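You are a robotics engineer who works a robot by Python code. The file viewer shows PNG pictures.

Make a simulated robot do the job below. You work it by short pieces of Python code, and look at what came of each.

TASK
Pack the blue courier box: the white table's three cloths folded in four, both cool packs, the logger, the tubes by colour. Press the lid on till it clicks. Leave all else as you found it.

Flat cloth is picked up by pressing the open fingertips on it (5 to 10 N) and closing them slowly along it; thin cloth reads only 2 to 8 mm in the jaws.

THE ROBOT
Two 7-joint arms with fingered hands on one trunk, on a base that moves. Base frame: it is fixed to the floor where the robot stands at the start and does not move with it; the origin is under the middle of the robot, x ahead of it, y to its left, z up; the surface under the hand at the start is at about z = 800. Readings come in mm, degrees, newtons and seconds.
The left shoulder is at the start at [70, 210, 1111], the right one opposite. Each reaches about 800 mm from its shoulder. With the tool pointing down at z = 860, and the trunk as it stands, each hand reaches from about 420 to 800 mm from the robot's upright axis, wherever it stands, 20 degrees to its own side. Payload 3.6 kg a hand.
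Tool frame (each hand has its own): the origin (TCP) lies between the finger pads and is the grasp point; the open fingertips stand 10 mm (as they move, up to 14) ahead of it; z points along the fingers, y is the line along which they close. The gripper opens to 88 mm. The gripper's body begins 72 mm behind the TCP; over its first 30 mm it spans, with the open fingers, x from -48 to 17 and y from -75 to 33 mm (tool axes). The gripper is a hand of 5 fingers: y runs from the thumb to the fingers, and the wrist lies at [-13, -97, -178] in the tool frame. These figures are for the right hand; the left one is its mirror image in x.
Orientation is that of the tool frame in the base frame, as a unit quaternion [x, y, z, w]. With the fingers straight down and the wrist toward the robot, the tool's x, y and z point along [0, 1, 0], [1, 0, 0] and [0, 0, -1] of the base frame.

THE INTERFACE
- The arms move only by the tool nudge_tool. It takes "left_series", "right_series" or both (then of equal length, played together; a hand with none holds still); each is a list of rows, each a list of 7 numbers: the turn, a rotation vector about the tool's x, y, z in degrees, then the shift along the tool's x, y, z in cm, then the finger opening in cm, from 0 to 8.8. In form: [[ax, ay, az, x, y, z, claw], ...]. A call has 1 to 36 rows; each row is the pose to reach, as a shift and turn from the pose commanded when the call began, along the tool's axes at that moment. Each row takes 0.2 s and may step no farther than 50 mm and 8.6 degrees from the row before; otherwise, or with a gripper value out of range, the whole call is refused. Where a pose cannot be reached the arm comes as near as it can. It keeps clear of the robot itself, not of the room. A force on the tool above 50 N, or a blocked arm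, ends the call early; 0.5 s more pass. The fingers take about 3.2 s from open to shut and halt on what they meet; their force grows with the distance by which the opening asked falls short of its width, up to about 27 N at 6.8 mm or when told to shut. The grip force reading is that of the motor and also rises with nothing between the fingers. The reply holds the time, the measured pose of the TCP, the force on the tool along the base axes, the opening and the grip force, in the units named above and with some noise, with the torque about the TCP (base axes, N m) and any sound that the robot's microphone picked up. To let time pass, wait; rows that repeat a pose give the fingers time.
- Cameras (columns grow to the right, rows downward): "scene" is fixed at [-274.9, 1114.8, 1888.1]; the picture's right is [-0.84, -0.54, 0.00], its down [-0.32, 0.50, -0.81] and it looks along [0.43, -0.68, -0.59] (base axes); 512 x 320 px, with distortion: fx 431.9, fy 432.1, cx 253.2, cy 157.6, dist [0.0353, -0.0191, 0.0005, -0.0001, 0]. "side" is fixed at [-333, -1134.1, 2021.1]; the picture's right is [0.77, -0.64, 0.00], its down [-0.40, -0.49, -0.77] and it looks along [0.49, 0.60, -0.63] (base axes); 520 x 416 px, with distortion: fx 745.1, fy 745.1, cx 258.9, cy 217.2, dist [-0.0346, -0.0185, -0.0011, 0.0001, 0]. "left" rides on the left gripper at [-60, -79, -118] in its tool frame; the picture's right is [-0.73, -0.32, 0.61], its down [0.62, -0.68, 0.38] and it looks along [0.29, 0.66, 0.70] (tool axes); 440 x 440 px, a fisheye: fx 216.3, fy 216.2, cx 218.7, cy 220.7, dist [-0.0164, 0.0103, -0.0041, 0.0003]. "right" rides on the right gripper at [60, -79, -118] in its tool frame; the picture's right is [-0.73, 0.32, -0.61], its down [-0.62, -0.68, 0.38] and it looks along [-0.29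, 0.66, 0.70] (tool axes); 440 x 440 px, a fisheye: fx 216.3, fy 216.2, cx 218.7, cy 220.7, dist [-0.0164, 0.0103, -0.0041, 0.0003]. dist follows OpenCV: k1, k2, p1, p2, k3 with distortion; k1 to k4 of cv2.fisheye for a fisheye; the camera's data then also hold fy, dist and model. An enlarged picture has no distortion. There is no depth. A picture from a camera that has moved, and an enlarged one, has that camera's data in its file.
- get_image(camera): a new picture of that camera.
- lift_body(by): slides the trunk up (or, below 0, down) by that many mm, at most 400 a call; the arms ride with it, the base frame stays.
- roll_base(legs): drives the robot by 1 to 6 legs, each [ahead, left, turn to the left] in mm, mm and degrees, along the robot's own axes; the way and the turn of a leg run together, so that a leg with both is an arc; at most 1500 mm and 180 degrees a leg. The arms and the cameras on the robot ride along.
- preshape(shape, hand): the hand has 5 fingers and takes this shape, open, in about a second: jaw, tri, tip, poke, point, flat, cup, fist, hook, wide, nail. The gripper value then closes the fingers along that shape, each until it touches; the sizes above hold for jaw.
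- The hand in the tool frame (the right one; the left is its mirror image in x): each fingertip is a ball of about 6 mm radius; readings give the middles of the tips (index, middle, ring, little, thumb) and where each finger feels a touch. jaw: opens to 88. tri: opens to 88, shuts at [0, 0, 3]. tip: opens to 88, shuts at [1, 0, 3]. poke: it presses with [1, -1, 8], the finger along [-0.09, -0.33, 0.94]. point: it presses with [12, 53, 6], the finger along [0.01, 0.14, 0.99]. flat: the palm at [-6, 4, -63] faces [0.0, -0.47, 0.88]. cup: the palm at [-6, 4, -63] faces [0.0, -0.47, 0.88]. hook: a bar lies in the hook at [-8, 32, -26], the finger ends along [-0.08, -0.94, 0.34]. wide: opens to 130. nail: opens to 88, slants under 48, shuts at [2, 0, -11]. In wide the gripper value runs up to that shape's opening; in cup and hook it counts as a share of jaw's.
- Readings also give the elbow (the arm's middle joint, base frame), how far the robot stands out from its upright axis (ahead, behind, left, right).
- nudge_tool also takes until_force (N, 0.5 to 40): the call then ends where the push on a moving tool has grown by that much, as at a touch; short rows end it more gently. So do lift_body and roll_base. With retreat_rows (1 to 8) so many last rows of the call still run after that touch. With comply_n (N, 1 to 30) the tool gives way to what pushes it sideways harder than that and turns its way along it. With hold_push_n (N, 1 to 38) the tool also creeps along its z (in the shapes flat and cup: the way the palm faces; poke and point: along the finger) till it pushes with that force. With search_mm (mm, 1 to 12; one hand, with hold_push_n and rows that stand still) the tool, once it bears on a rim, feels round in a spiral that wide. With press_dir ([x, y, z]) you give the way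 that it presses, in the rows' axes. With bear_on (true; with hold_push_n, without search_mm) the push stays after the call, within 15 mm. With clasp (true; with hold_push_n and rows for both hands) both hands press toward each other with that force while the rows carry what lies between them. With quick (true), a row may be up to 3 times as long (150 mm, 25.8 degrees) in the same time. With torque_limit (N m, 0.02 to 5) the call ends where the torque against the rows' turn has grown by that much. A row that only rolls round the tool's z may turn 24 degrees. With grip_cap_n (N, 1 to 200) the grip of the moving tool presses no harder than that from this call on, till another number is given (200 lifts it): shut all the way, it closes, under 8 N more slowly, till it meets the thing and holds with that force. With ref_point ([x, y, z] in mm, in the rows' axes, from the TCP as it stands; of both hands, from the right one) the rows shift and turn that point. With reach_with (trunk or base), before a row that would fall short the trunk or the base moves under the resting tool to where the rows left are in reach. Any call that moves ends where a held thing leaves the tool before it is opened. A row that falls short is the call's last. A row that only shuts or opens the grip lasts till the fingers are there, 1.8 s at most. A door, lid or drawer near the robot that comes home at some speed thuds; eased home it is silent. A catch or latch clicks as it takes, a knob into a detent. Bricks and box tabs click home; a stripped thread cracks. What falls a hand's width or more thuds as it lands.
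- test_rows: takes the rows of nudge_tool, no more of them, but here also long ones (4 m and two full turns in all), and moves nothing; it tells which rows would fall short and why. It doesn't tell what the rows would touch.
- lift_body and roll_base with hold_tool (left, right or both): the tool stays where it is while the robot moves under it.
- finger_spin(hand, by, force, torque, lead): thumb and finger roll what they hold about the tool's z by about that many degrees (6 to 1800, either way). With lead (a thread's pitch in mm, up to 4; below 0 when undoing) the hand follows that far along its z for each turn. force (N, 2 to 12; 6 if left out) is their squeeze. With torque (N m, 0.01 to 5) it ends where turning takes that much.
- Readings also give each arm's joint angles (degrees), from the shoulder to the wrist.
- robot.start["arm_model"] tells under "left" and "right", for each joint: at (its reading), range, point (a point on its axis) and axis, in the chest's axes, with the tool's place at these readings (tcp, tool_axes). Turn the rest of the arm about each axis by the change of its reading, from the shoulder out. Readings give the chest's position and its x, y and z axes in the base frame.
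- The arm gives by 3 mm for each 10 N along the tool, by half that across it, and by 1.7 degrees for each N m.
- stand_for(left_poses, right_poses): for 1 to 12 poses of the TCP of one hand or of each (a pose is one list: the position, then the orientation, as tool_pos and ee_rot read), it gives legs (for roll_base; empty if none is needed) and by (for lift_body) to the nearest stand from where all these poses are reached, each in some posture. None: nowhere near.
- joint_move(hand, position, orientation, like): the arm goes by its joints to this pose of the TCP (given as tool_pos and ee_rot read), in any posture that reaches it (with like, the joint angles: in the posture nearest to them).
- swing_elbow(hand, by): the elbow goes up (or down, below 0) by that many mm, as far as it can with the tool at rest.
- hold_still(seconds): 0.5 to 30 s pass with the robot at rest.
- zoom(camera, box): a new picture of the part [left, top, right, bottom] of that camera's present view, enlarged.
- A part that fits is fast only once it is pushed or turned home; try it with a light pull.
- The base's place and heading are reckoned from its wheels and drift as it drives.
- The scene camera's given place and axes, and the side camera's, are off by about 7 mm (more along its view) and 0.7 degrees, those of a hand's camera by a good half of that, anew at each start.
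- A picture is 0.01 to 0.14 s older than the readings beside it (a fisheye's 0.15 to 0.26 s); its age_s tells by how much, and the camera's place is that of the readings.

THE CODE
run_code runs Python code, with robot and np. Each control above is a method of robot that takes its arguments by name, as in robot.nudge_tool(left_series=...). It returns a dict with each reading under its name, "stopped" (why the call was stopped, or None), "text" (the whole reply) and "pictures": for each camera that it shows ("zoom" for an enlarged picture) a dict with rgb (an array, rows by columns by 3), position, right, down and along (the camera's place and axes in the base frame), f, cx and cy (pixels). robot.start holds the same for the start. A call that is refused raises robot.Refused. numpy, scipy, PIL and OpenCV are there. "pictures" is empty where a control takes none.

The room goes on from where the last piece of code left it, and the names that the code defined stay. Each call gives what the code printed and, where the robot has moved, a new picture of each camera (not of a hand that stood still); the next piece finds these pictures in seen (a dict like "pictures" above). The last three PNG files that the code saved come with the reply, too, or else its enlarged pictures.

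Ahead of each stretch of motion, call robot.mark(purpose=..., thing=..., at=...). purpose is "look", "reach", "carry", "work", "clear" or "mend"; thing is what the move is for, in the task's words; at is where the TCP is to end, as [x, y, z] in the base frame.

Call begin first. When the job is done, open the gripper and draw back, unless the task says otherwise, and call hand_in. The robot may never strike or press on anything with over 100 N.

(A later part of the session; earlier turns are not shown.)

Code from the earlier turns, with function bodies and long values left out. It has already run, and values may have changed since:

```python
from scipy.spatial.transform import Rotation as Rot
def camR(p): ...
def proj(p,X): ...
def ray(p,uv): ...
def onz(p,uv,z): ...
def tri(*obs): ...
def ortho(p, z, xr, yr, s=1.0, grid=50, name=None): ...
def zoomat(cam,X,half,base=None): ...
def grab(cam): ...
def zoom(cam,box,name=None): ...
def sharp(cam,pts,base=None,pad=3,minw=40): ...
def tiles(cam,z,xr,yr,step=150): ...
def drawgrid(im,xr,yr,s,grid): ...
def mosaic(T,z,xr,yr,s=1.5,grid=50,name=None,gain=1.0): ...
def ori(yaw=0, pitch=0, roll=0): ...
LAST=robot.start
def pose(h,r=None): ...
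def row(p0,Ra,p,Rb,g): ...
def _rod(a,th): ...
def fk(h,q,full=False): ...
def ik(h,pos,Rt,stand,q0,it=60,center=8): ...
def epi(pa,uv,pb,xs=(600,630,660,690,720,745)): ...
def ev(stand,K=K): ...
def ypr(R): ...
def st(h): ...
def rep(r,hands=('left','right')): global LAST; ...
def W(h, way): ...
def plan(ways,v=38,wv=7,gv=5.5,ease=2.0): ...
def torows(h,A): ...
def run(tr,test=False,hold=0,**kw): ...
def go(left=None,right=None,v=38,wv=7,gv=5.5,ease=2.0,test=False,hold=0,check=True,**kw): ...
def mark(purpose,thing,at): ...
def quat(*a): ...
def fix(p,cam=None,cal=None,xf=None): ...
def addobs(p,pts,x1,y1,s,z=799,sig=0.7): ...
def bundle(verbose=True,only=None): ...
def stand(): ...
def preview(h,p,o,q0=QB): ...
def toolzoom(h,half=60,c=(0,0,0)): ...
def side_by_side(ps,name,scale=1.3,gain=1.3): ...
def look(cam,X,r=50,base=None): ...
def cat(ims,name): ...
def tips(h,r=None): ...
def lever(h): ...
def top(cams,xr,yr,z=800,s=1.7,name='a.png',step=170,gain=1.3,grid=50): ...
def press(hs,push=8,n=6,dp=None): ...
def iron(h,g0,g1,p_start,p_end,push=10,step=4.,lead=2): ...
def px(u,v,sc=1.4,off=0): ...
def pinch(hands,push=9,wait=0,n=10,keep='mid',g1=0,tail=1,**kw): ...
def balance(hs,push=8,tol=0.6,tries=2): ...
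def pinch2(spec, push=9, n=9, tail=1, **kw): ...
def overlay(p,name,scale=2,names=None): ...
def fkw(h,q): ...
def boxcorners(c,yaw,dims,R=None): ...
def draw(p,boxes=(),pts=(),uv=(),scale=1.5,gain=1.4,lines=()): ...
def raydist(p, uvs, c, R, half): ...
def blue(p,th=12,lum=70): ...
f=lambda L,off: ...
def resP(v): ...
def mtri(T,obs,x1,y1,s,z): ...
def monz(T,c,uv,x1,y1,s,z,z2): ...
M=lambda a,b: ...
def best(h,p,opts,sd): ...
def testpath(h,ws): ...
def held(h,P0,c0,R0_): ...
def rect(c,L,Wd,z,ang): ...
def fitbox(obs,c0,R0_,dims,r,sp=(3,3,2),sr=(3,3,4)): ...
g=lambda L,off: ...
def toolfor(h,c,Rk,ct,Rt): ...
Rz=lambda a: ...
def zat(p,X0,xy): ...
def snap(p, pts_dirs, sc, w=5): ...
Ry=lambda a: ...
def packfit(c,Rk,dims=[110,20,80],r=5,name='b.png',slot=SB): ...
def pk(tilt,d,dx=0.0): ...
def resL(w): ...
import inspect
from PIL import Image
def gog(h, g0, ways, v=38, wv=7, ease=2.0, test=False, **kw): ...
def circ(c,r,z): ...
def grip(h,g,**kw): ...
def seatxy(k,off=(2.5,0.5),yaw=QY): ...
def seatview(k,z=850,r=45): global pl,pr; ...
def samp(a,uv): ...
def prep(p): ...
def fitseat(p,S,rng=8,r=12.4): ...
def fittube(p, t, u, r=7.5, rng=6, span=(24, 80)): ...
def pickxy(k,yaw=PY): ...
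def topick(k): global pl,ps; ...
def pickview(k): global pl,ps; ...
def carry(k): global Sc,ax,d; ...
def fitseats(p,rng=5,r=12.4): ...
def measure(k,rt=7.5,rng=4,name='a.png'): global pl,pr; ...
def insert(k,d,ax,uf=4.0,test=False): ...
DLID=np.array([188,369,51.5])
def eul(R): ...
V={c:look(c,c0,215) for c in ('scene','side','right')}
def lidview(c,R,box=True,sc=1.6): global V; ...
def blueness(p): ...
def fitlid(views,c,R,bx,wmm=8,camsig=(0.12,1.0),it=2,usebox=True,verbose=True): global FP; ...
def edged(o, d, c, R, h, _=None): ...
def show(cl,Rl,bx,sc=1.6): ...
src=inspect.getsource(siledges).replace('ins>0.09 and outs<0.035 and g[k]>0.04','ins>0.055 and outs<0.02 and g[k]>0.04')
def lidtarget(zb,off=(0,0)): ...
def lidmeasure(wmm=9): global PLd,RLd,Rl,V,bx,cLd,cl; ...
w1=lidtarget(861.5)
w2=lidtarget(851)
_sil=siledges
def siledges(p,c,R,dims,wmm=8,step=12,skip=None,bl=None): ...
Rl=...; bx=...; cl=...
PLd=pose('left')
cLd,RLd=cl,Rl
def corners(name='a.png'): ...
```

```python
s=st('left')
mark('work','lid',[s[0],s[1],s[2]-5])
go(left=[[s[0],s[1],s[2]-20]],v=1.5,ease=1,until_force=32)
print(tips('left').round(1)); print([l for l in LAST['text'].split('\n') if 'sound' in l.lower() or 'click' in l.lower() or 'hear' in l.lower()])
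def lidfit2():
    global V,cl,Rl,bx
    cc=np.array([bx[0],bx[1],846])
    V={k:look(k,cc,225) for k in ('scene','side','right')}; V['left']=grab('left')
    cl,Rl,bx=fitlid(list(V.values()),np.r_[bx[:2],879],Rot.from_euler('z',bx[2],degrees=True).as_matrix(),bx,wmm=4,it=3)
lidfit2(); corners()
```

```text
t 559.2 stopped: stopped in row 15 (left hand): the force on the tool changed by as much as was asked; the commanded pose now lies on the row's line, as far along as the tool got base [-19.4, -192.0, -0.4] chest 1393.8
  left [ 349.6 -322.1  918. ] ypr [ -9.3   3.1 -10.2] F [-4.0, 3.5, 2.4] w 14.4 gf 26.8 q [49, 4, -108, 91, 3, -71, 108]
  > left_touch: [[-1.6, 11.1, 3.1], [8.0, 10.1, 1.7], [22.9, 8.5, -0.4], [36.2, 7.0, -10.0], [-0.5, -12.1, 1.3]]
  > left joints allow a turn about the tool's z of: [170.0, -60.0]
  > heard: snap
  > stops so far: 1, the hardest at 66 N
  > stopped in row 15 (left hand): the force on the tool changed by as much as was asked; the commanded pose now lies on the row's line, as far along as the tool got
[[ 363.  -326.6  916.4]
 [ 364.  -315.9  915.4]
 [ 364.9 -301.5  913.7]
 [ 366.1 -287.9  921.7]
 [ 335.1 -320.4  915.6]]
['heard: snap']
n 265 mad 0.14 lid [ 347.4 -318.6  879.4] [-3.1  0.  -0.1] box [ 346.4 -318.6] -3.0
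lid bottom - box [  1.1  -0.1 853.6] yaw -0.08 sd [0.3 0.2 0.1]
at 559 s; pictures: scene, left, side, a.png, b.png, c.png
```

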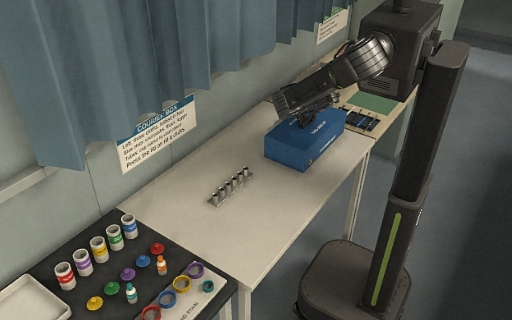

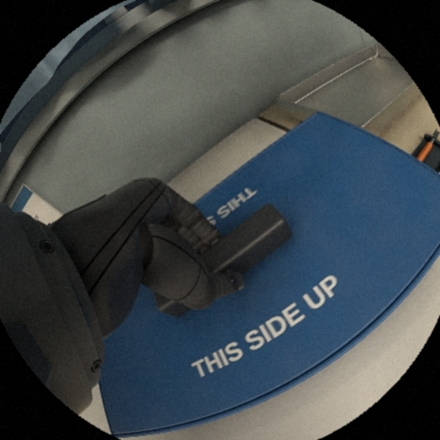

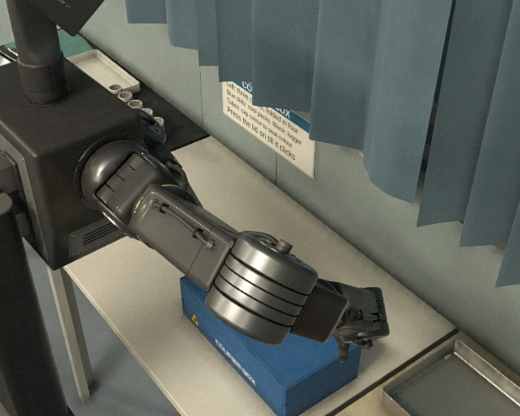

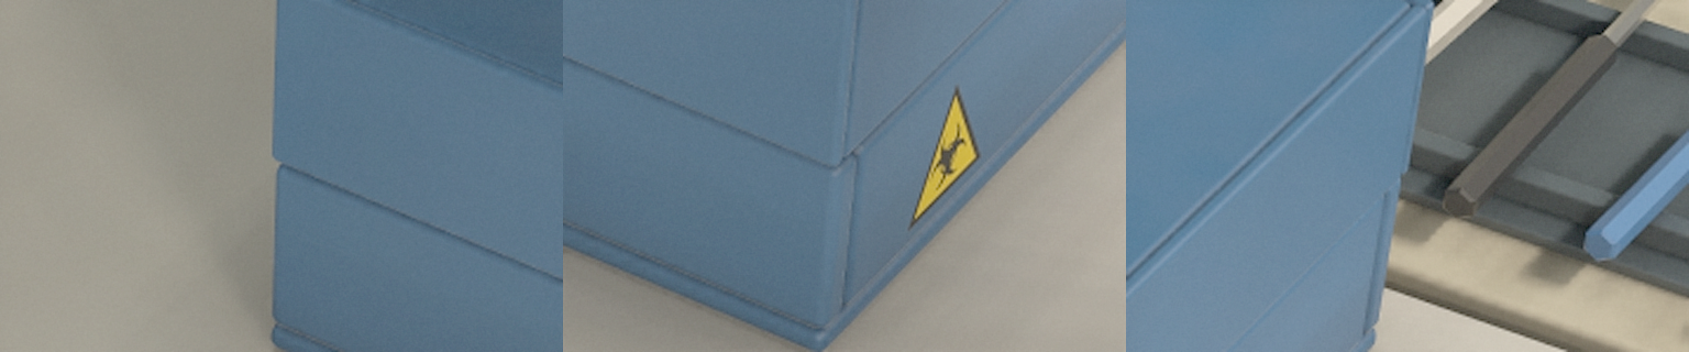

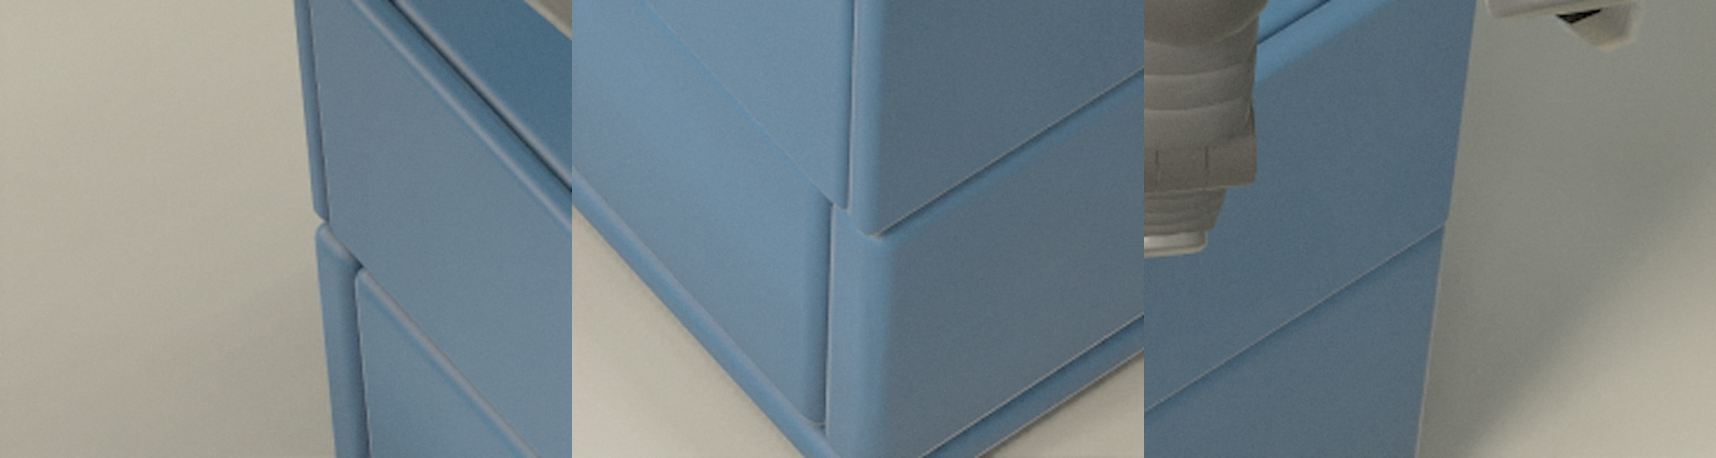

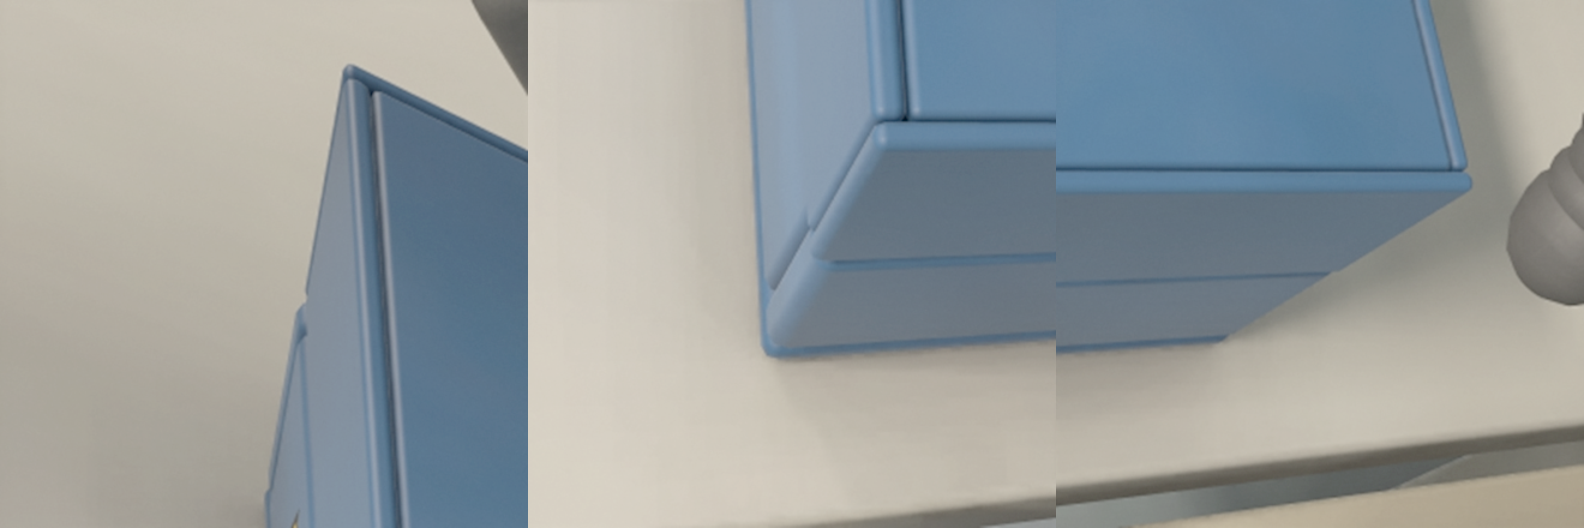

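```python
s=st('left')
mark('work','lid',[s[0],s[1],s[2]+4])
go(left=[[s[0]-0.5,s[1]+0.5,s[2]+4.5]],v=0.7,ease=1,hold=2,until_force=9)
lidfit2(); corners()
```

```text
t 561.4 stopped: None base [-19.4, -192.0, -0.4] chest 1394.3
  left [ 349.5 -322.   918.8] ypr [ -9.1   3.1 -10.3] F [-2.3, 1.9, -7.4] w 14.2 gf 26.6 q [49, 5, -108, 92, 3, -71, 108]
  > left_mean force: [-2.22, 1.92, -7.23]
  > left_touch: [[-1.5, 11.2, 3.2], [6.9, 9.2, 3.3], [23.5, 8.6, 0.3], [35.8, 7.4, -9.2], [0.6, -11.4, 2.3]]
  > right_mean force: [0.09, 0.06, -0.68]
  > left joints allow a turn about the tool's z of: [170.0, -10.0]
  > stops so far: 1, the hardest at 66 N
n 267 mad 0.14 lid [ 347.9 -318.5  879.4] [-3.1 -0.1 -0.1] box [ 346.9 -318.5] -3.0
lid bottom - box [  1.   -0.1 853.6] yaw -0.13 sd [0.3 0.2 0.1]
at 561 s; pictures: scene, side, a.png, b.png, c.png
```

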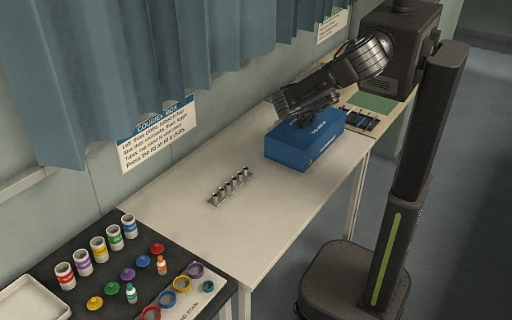

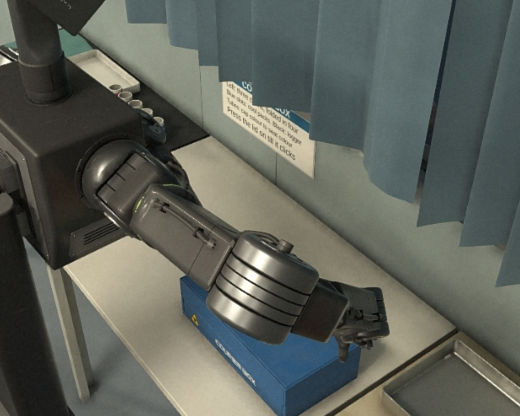

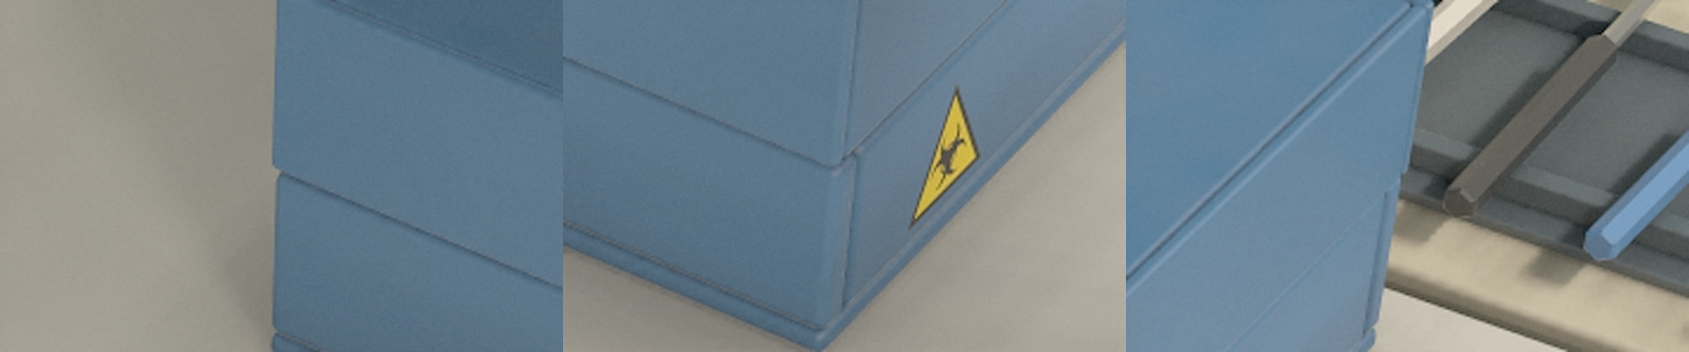

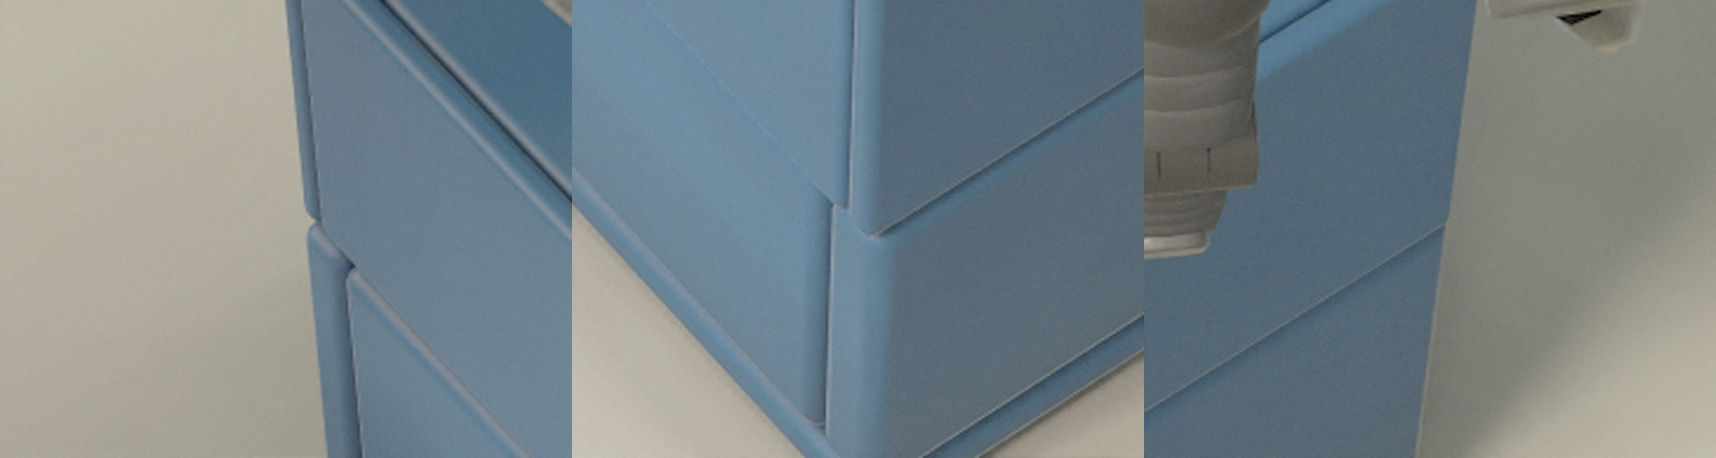

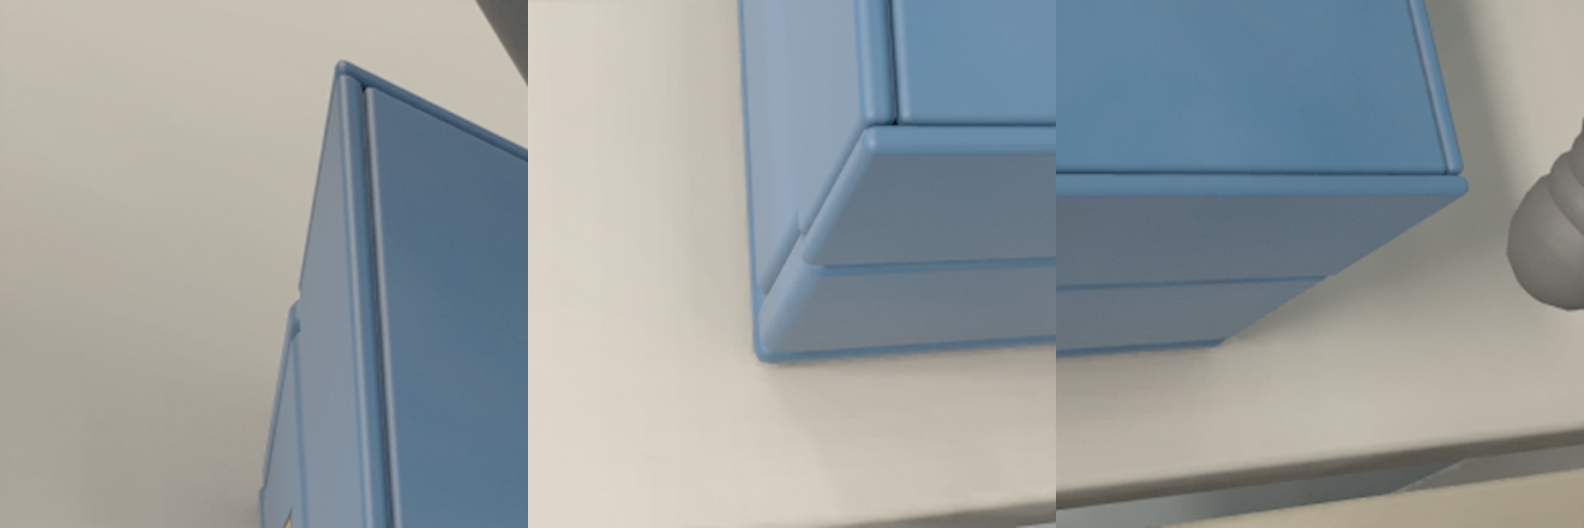

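```python
s=st('left'); E=[340,-120,1050]
mark('clear','lid',E)
gog('left',40,[[s[0],s[1],955,-11,5,-10,48],[346,-270,1005,-18,7,-10,64],[E[0],E[1],E[2],-25,8,-8,84]])
print([l for l in LAST['text'].split('\n') if 'heard' in l])
lidfit2()
a=look('scene',[400,-150,830],330); b=look('side',[400,-250,830],330)
cat([draw(a,scale=1.7,gain=1.3),draw(b,scale=1.5,gain=1.3)],'a.png')
```

```text
t 565.9 stopped: None base [-19.4, -192.0, -0.4] chest 1394.4
  left [ 339.9 -120.3 1052.2] ypr [-24.9   8.   -8.1] F [-0.4, 0.2, -0.4] w 79.6 gf 0.1 q [70, 52, -116, 138, 2, -59, 93]
  > left joints allow a turn about the tool's z of: [330.0, -20.0]
  > stops so far: 1, the hardest at 66 N
[]
n 261 mad 0.14 lid [ 348.8 -318.6  879.5] [-3.1 -0.1 -0.1] box [ 347.9 -318.5] -2.99
lid bottom - box [  0.9  -0.1 853.8] yaw -0.15 sd [0.2 0.2 0.1]
at 566 s; pictures: scene, left, side, a.png
```

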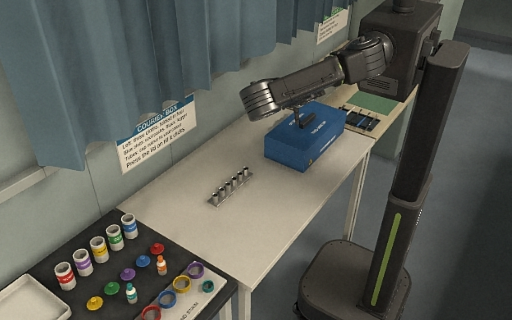

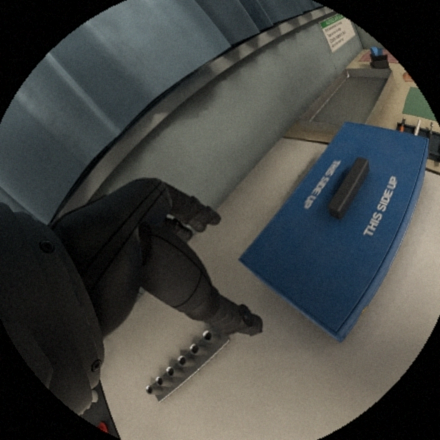

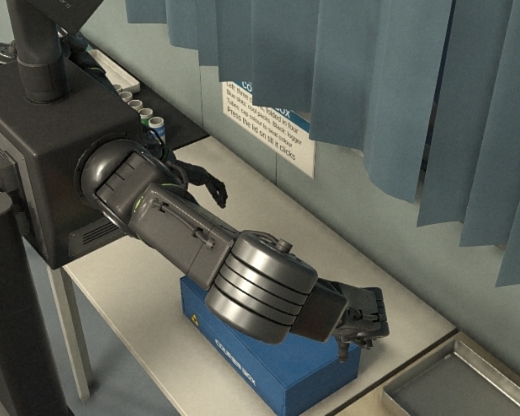

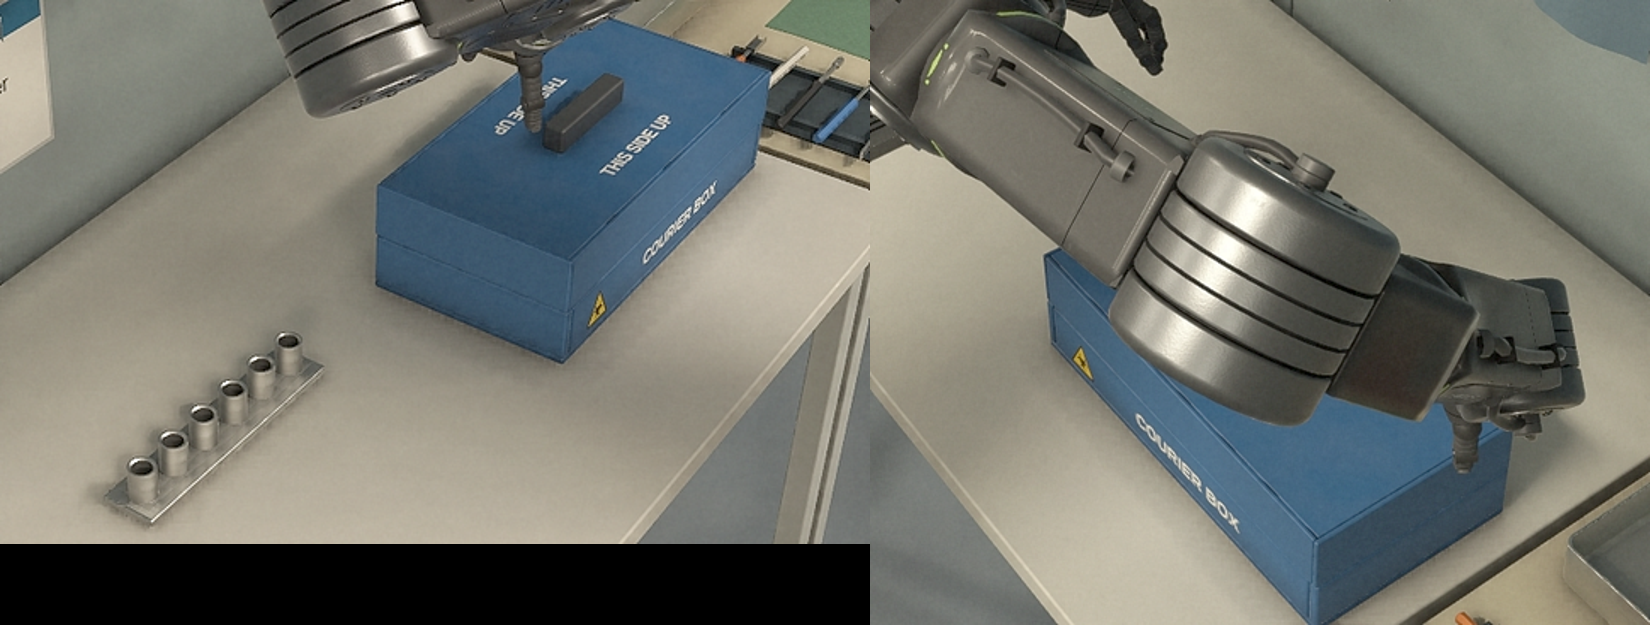

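```python
S0=robot.start['pictures']
for cam,nm in (('scene','a.png'),('side','b.png')):
    a=Image.fromarray(S0[cam]['rgb']); b=Image.fromarray(grab(cam)['rgb'])
    cat([x.resize((int(x.width*1.7),int(x.height*1.7)),Image.BICUBIC) for x in (a,b)],nm)
```

```text
at 566 s; pictures: a.png, b.png
```

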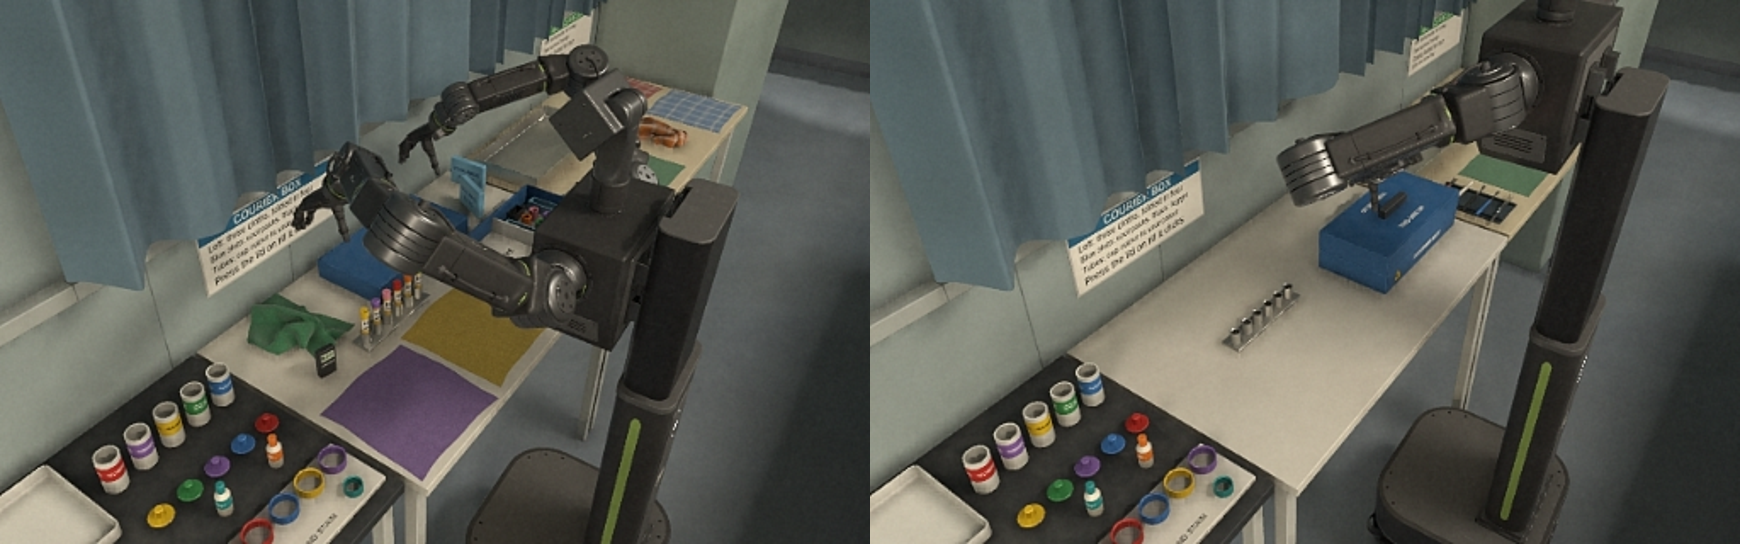

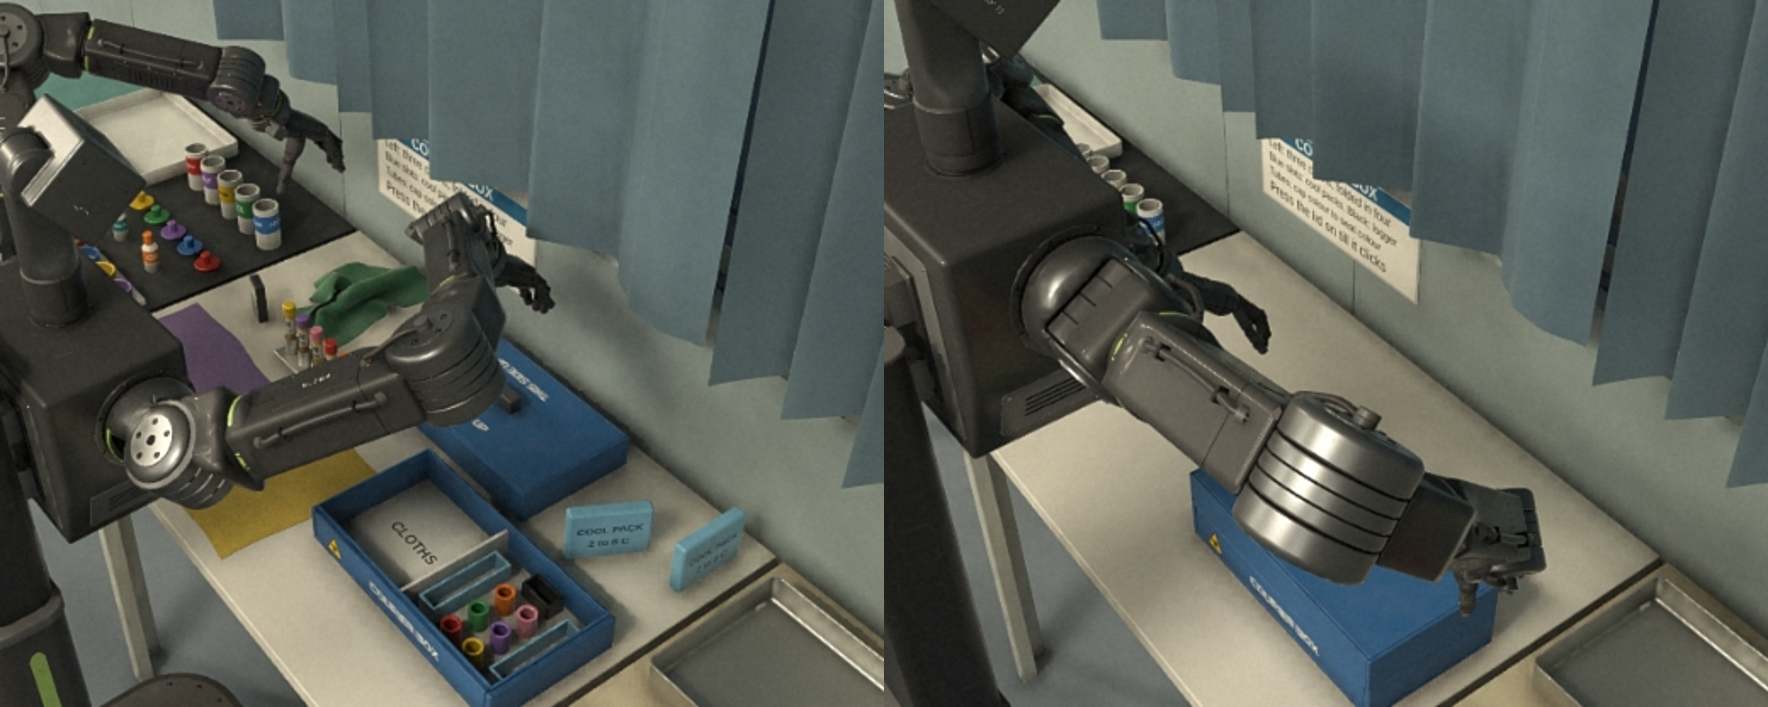

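Request:
hand_in()

```text
Handed in.
```

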